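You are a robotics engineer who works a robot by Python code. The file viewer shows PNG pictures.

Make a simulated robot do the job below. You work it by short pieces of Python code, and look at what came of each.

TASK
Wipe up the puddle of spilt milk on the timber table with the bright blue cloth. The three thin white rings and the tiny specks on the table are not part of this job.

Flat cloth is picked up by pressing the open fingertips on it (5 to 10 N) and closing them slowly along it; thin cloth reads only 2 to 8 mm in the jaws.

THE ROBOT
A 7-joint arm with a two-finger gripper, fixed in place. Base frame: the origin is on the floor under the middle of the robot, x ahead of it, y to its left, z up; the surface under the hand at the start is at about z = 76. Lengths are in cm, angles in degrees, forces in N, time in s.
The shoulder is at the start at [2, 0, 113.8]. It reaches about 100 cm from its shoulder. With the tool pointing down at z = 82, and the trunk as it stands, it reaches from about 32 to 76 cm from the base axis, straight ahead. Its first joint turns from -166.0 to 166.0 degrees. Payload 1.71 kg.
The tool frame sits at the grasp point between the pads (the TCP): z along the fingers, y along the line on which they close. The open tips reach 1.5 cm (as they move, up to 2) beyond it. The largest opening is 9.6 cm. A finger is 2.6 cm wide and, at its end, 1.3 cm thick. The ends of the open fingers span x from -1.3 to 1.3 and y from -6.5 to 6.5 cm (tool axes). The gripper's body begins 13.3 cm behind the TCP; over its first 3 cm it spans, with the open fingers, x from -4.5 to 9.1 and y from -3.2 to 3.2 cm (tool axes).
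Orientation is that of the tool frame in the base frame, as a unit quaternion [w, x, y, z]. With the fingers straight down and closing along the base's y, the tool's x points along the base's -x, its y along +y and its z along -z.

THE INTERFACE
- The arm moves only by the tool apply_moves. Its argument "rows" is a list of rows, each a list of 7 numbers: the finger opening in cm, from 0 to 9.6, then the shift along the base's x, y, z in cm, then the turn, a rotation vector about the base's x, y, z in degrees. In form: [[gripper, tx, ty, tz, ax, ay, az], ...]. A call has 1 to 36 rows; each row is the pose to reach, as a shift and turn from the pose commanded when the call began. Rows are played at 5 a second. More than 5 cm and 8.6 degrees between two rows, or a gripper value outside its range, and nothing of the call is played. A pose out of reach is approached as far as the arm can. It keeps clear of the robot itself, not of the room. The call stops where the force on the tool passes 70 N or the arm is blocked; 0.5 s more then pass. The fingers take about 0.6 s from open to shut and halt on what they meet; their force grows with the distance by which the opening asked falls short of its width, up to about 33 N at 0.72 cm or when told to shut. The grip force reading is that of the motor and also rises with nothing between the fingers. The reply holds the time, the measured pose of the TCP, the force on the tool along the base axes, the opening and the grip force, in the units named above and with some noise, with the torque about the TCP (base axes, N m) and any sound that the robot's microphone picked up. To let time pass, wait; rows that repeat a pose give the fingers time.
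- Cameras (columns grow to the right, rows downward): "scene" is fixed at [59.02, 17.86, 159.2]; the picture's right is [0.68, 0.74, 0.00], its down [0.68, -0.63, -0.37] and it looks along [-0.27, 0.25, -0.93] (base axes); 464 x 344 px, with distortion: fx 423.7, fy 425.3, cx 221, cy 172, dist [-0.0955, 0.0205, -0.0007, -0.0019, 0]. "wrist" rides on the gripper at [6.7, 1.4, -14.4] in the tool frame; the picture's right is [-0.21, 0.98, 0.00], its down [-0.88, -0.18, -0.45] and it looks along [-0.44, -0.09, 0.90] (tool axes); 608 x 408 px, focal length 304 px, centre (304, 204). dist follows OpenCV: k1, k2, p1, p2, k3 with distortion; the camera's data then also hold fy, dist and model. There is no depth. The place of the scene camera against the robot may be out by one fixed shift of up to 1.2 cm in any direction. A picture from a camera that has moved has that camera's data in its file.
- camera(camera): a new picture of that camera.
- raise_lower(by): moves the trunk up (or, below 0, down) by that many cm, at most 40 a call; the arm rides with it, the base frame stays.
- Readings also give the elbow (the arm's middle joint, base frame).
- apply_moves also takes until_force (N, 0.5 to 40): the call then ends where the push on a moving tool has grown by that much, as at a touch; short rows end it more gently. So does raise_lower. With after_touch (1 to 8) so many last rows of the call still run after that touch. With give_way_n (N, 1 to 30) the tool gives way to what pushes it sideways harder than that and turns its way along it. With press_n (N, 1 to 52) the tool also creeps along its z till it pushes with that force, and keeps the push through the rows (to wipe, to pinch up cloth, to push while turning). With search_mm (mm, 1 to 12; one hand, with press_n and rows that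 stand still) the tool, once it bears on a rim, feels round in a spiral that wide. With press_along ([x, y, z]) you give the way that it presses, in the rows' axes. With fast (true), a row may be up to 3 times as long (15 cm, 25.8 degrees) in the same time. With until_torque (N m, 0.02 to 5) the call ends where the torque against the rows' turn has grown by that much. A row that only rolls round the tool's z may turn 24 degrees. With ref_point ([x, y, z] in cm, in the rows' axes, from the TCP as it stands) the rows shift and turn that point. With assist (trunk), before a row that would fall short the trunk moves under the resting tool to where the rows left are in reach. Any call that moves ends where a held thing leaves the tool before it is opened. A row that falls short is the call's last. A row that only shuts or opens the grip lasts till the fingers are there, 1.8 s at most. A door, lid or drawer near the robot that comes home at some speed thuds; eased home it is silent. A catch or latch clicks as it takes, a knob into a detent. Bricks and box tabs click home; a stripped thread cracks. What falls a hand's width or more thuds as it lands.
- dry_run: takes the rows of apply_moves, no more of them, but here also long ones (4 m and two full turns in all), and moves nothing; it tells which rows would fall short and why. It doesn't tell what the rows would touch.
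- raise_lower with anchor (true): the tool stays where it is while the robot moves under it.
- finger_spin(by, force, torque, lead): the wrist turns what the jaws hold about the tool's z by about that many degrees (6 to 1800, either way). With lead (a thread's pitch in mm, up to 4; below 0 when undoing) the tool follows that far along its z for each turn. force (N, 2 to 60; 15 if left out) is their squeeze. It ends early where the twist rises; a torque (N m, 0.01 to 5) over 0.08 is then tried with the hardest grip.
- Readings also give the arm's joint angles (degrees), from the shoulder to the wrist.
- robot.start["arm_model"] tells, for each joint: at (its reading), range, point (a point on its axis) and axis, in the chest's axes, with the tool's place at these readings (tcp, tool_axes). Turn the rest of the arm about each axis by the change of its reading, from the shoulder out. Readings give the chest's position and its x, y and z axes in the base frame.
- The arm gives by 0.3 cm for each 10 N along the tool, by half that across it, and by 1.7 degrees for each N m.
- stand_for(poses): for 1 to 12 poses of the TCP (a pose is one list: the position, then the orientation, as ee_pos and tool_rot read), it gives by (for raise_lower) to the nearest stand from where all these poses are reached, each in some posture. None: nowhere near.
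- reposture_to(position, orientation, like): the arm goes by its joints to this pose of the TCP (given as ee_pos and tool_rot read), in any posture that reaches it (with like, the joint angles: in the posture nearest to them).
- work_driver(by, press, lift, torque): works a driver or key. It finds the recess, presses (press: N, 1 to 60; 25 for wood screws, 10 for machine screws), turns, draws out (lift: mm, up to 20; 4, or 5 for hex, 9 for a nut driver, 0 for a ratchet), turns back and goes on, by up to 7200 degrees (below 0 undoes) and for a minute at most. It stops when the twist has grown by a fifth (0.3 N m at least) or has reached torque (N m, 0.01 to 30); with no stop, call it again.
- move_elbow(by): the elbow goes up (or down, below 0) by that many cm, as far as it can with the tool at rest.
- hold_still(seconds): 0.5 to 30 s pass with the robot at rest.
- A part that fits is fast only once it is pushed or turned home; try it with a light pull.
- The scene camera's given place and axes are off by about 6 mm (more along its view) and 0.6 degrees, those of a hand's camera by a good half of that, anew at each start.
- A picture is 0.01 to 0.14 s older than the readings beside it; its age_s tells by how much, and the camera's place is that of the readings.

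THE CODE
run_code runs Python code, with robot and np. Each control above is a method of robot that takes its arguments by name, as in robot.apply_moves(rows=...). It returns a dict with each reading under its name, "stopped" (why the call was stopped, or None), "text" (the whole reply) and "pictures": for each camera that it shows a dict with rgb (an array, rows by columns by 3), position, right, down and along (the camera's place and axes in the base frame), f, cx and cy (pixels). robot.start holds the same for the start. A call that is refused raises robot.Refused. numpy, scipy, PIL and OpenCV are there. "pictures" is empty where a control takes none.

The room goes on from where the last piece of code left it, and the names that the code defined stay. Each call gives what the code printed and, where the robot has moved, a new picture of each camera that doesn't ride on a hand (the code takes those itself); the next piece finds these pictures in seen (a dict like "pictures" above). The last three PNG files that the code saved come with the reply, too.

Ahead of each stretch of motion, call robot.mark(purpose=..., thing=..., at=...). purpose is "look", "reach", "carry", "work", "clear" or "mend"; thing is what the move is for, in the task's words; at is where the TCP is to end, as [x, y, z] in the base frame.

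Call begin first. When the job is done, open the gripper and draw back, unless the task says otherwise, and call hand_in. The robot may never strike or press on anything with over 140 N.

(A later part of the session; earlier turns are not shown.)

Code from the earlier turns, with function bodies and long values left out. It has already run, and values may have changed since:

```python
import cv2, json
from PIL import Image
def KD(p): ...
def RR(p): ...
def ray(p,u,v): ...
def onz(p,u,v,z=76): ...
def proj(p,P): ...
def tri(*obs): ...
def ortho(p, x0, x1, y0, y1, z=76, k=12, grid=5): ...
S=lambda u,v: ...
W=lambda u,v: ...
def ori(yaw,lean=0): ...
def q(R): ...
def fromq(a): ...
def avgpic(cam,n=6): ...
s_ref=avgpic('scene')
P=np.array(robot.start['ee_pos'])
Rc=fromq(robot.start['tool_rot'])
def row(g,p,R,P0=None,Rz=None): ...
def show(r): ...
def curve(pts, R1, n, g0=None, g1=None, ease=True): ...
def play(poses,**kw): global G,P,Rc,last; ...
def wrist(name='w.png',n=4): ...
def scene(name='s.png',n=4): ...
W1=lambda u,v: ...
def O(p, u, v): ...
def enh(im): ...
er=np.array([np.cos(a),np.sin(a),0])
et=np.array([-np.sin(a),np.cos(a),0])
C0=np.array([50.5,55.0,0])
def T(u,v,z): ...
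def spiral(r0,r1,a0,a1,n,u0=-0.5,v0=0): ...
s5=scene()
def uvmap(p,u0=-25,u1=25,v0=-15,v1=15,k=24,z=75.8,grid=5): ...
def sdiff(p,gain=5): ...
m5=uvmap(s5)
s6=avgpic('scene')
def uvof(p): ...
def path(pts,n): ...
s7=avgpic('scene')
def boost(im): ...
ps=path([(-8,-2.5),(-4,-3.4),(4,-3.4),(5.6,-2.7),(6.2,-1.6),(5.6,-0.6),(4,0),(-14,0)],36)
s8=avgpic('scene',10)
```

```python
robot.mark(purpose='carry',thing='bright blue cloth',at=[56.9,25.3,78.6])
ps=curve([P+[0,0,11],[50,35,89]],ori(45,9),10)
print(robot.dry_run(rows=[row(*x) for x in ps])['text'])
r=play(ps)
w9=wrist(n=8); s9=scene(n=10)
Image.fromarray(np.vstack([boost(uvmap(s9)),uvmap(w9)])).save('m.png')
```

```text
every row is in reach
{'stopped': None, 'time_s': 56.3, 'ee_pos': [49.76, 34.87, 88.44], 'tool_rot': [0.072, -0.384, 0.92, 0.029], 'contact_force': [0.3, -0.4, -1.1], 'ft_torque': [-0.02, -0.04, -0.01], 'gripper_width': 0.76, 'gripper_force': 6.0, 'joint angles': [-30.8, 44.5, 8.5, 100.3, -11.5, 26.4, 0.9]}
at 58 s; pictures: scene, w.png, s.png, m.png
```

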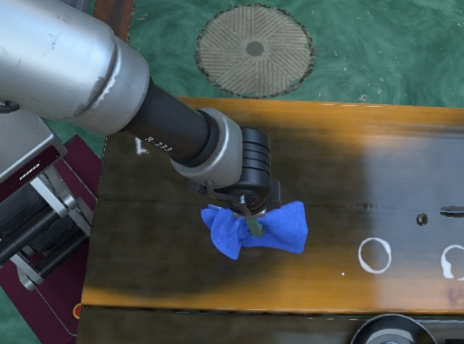

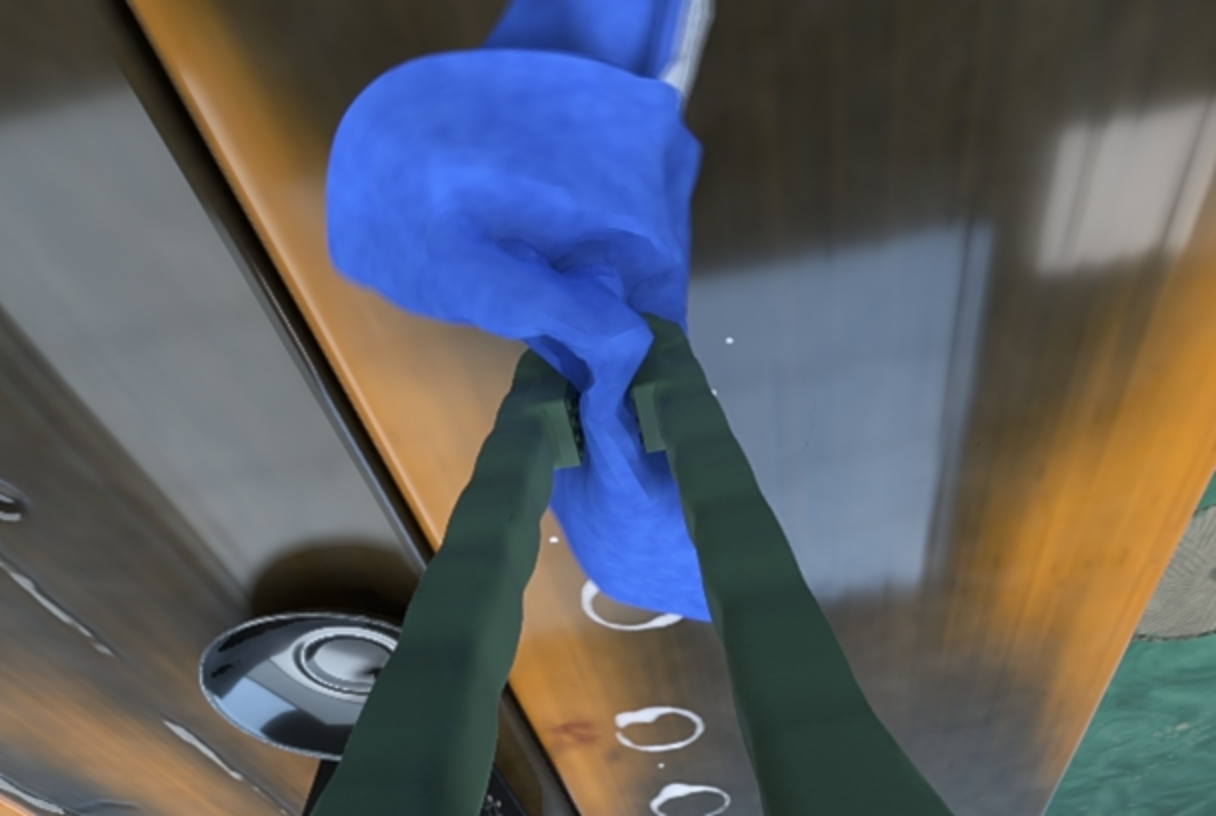

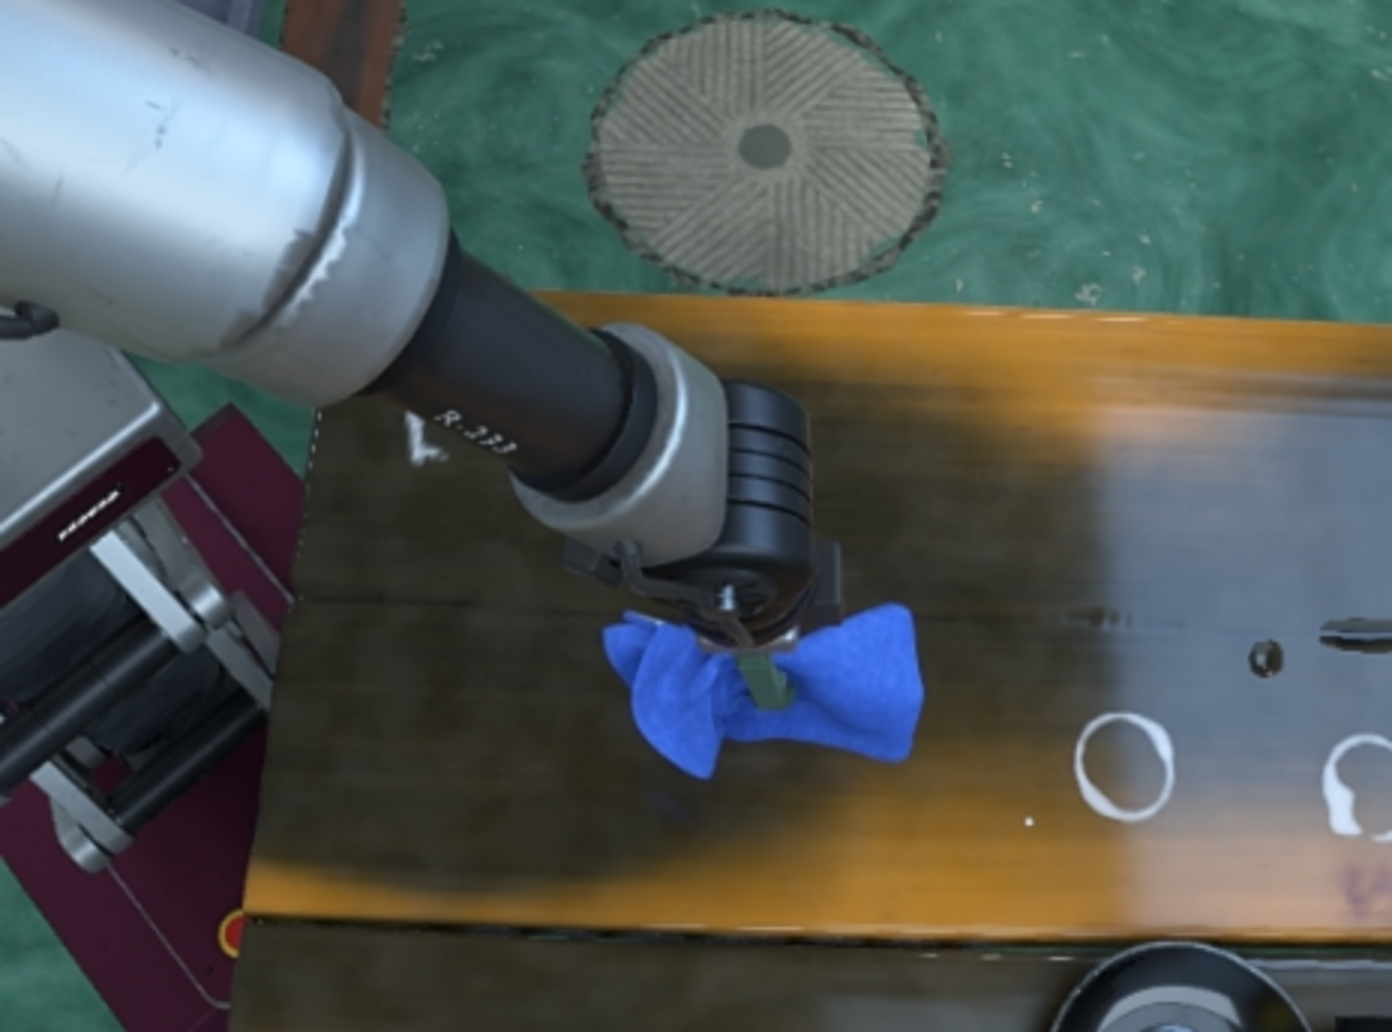

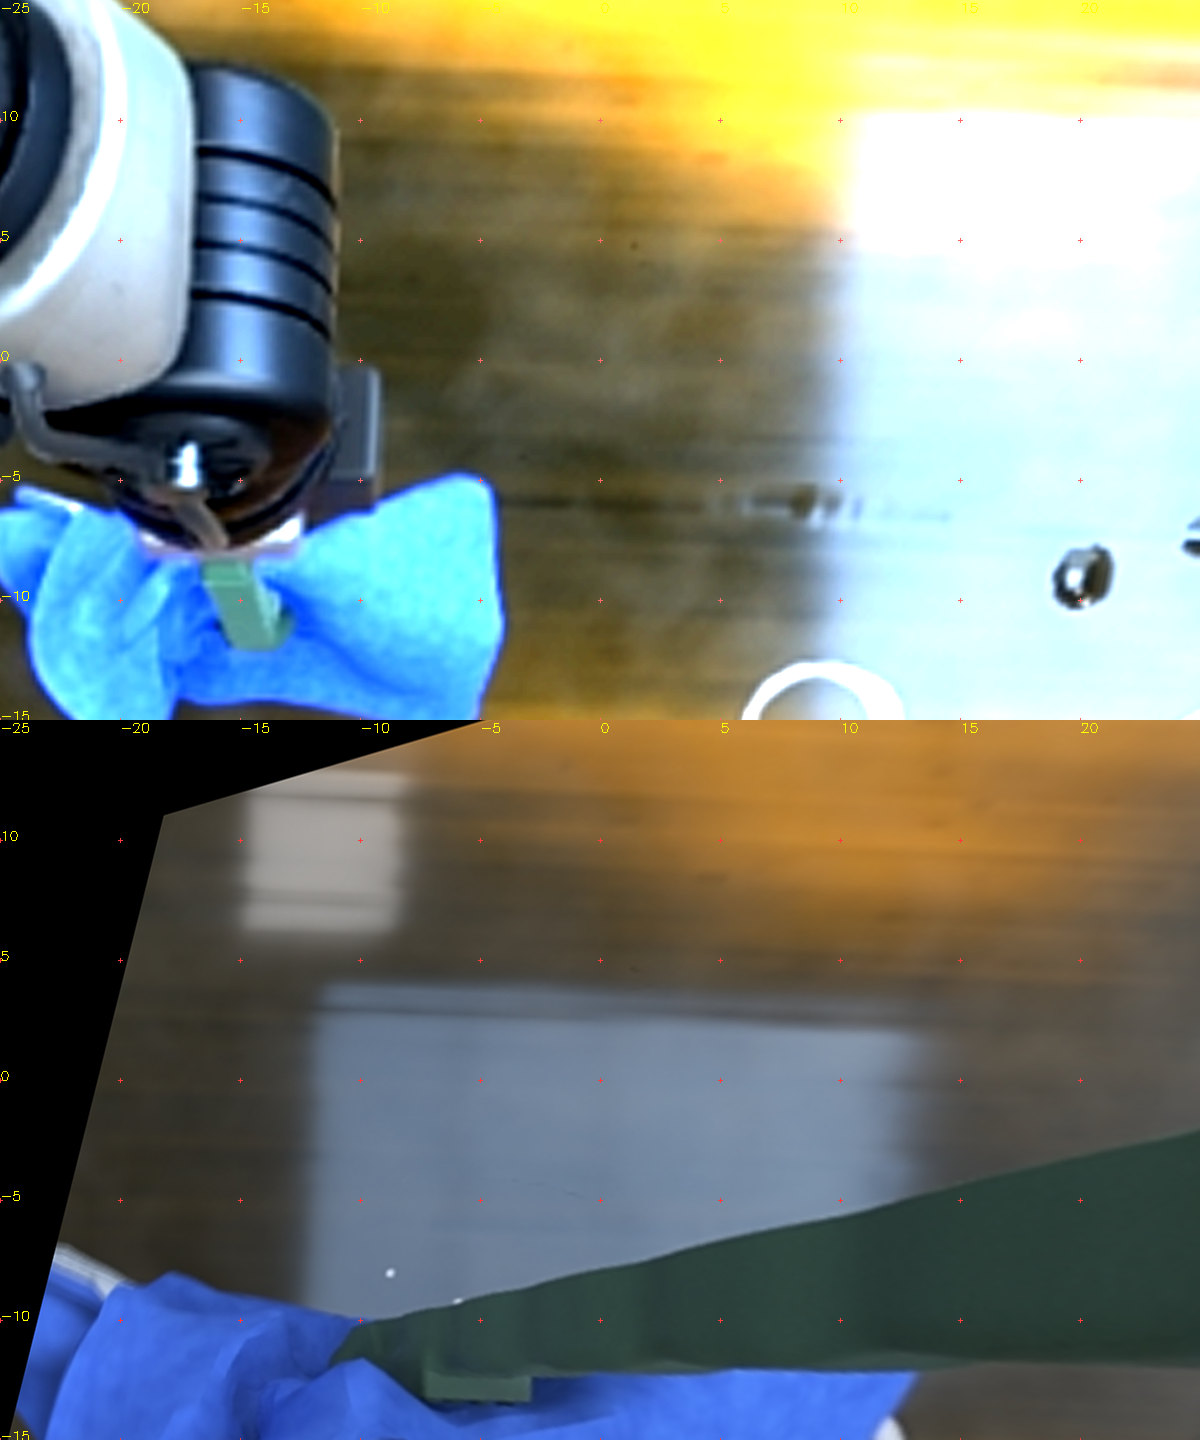

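```python
robot.mark(purpose='carry',thing='bright blue cloth',at=[56.9,25.3,78.9])
off=np.array(last['ee_pos'])-P; print(off)
P=np.array(last['ee_pos'])
ps=curve([[56.9,25.3,89],[56.9,25.3,85],[56.9,25.3,78.9]],ori(42,0),12)
r=play(ps)
robot.mark(purpose='clear',thing='bright blue cloth',at=[51,19,97])
r=play([(3.5,P,Rc),(7,P+[0,0,0.2],Rc),(9.6,P+[0,0,1.0],Rc),(9.6,P+[0,0,2.5],Rc),(9.6,P+[0,0,5],Rc),(9.6,P+[-0.3,-0.3,8],Rc),(9.6,P+[-1.2,-1.3,11],Rc),(9.6,P+[-2.6,-2.8,14],Rc),(9.6,P+[-4.2,-4.5,16.3],Rc),(9.6,P+[-5.4,-5.7,17.6],Rc),(9.6,P+[-5.9,-6.3,18.1],Rc)])
w10=wrist(n=8); s10=scene(n=10)
Image.fromarray(np.vstack([boost(uvmap(s10)),uvmap(sdiff(s10,10))])).save('m.png')
```

```text
[-0.24 -0.13 -0.56]
{'stopped': None, 'time_s': 60.2, 'ee_pos': [56.86, 25.1, 78.98], 'tool_rot': [0.0, -0.358, 0.934, 0.0], 'contact_force': [-0.7, 0.1, 0.3], 'ft_torque': [0.04, 0.03, 0.0], 'gripper_width': 0.76, 'gripper_force': 5.7, 'joint angles': [-20.5, 59.1, 7.6, 86.5, -12.4, 34.5, -7.5]}
{'stopped': None, 'time_s': 63.1, 'ee_pos': [51.09, 18.93, 97.16], 'tool_rot': [0.001, -0.359, 0.933, -0.003], 'contact_force': [-0.4, -0.8, 0.5], 'ft_torque': [-0.02, 0.01, -0.05], 'gripper_width': 9.57, 'gripper_force': 0.0, 'joint angles': [-13.9, 32.6, 11.0, 104.6, -9.7, 42.8, -11.8]}
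at 63 s; pictures: scene, w.png, s.png, m.png
```

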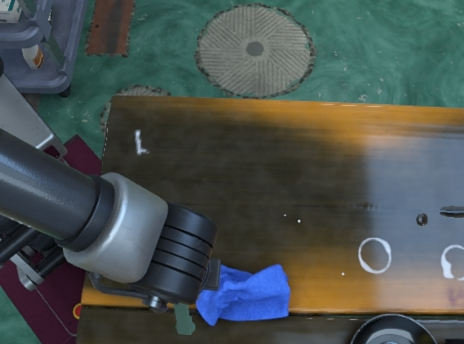

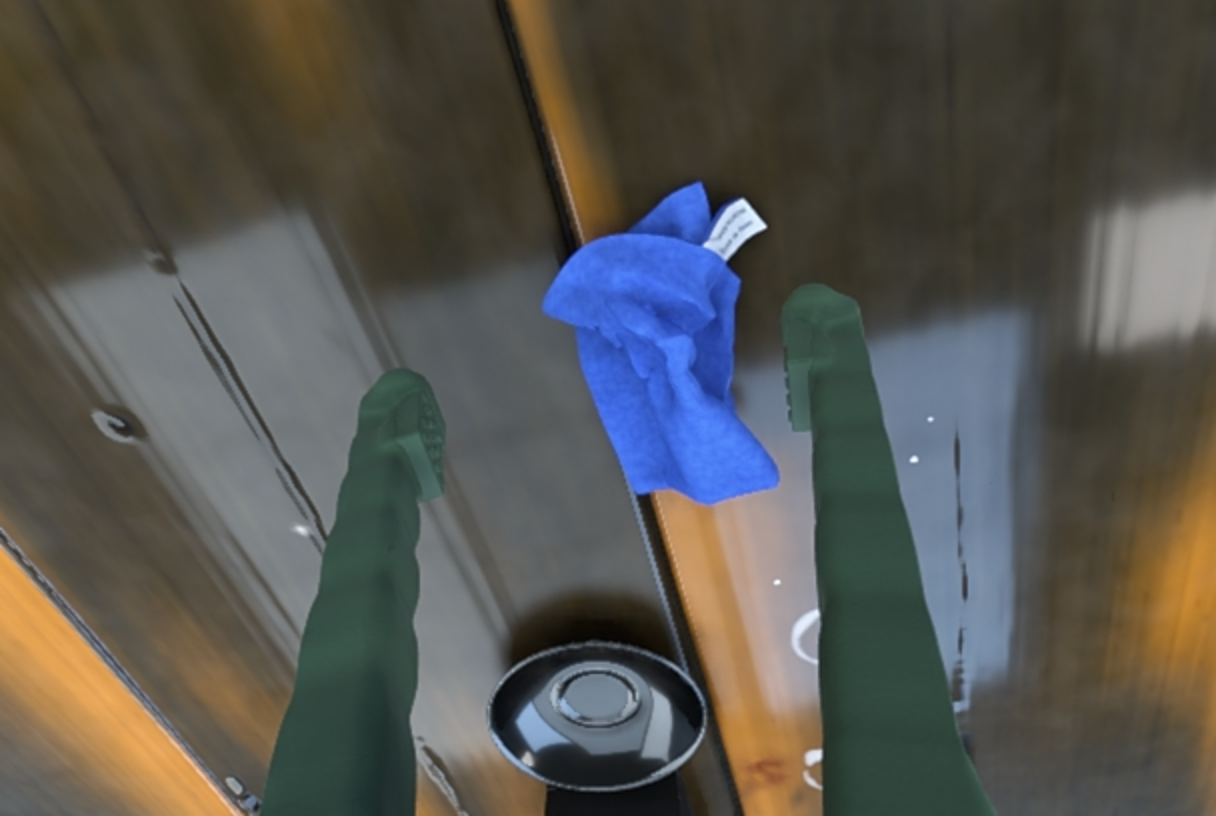

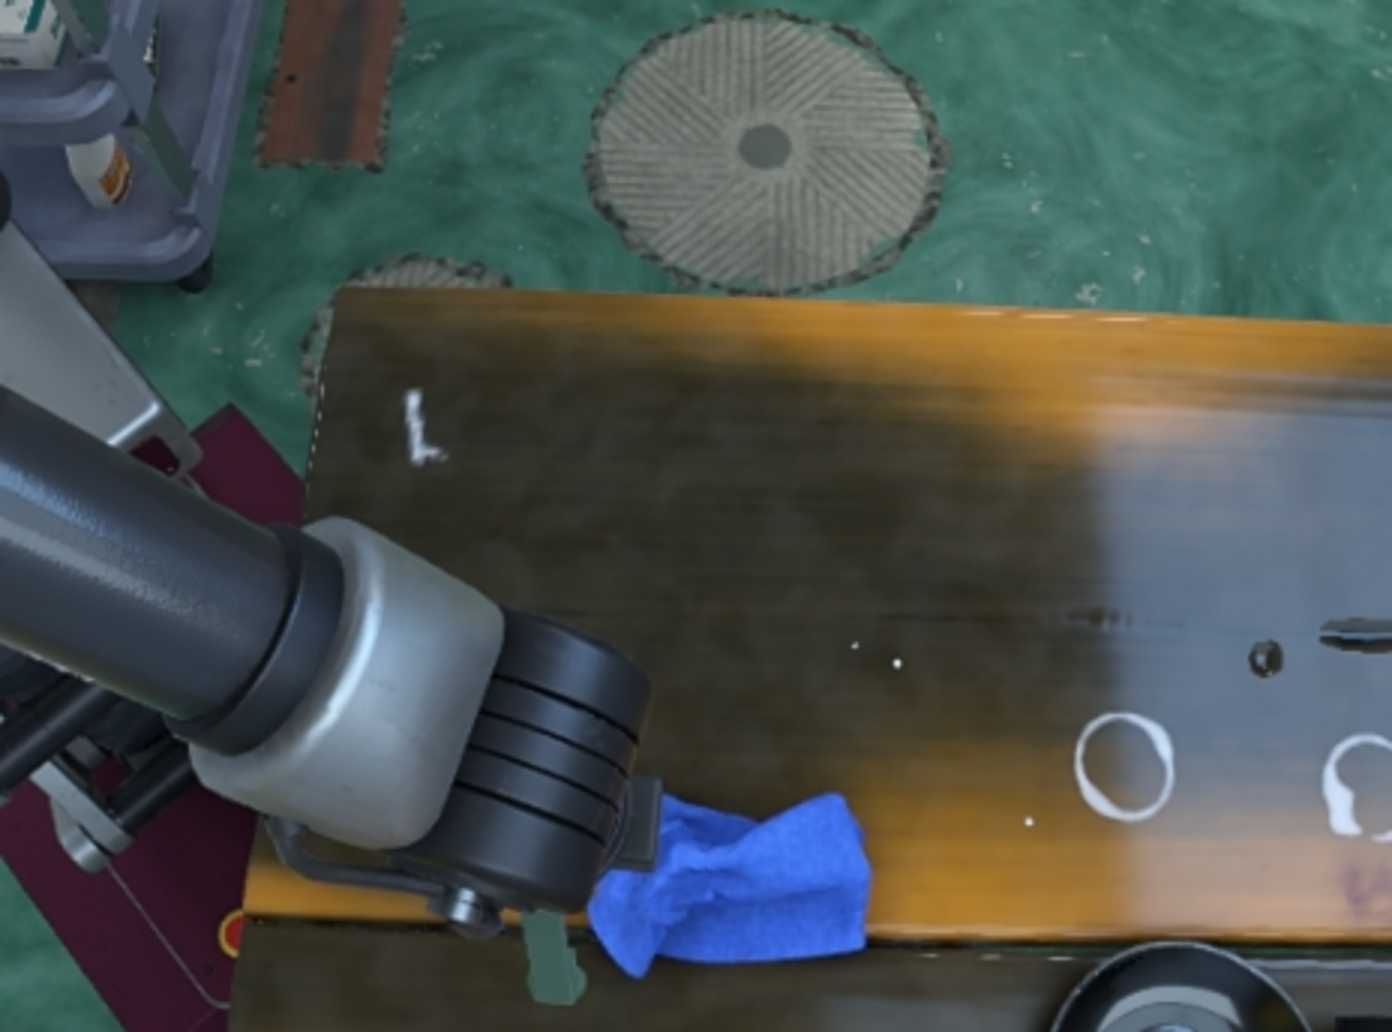

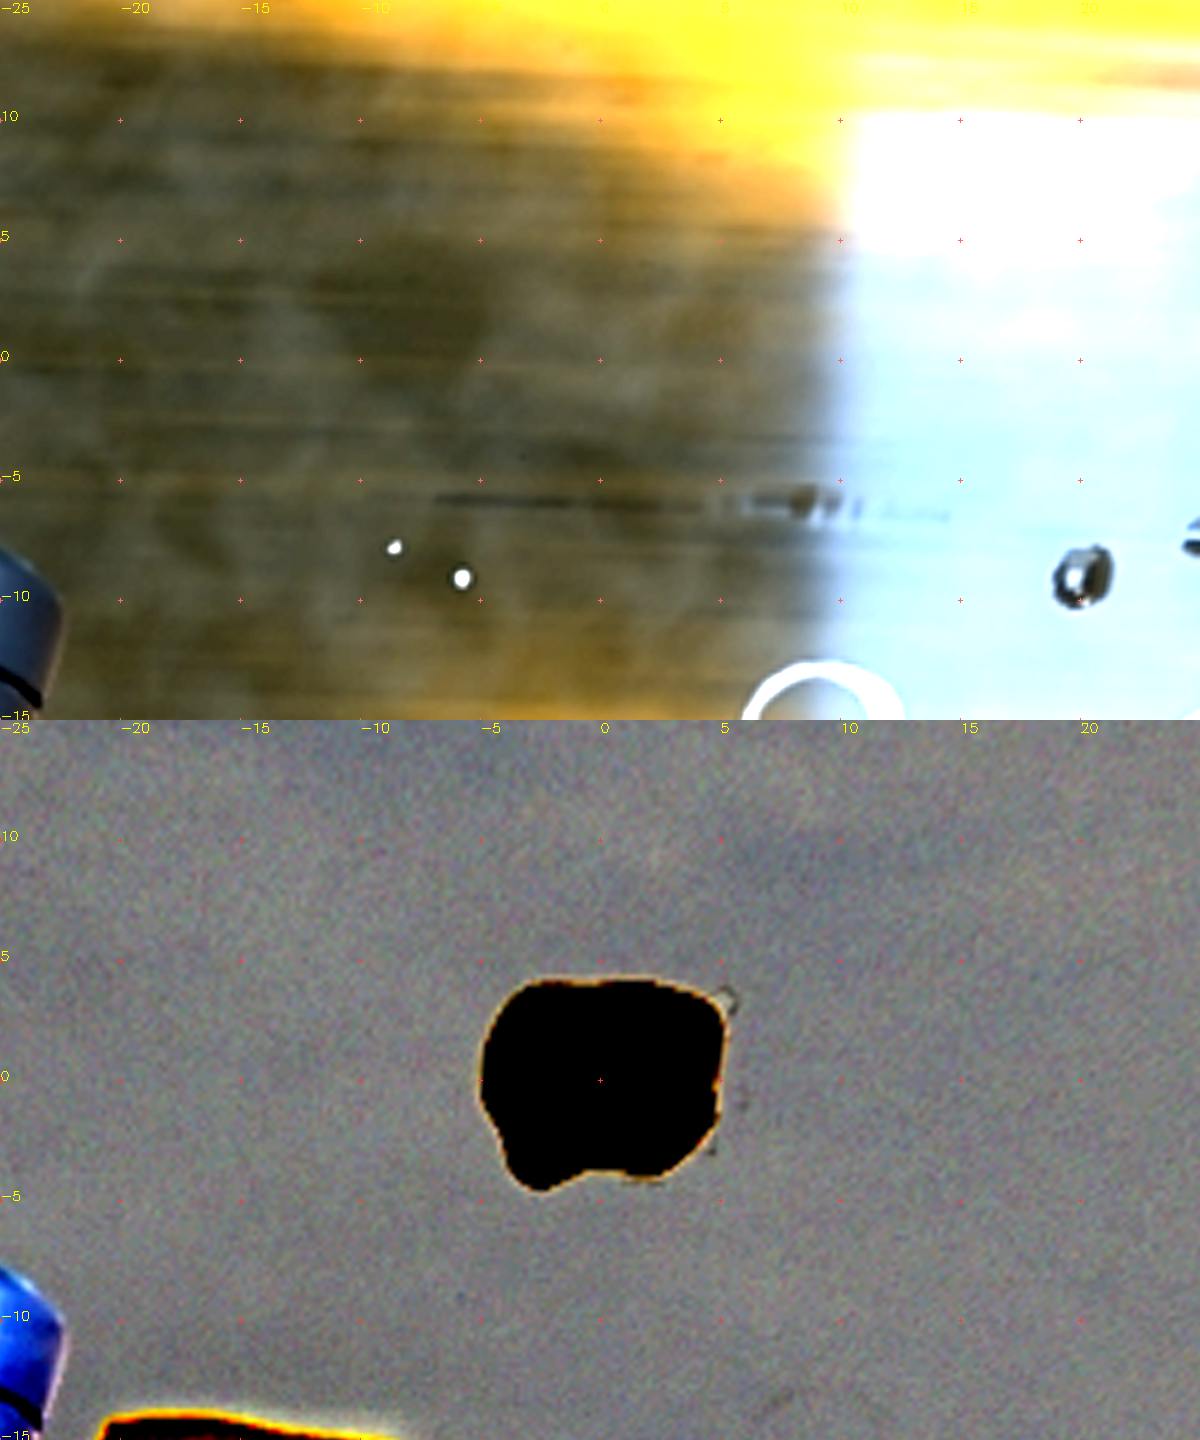

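Request:
hand_in()

```text
Handed in.
```

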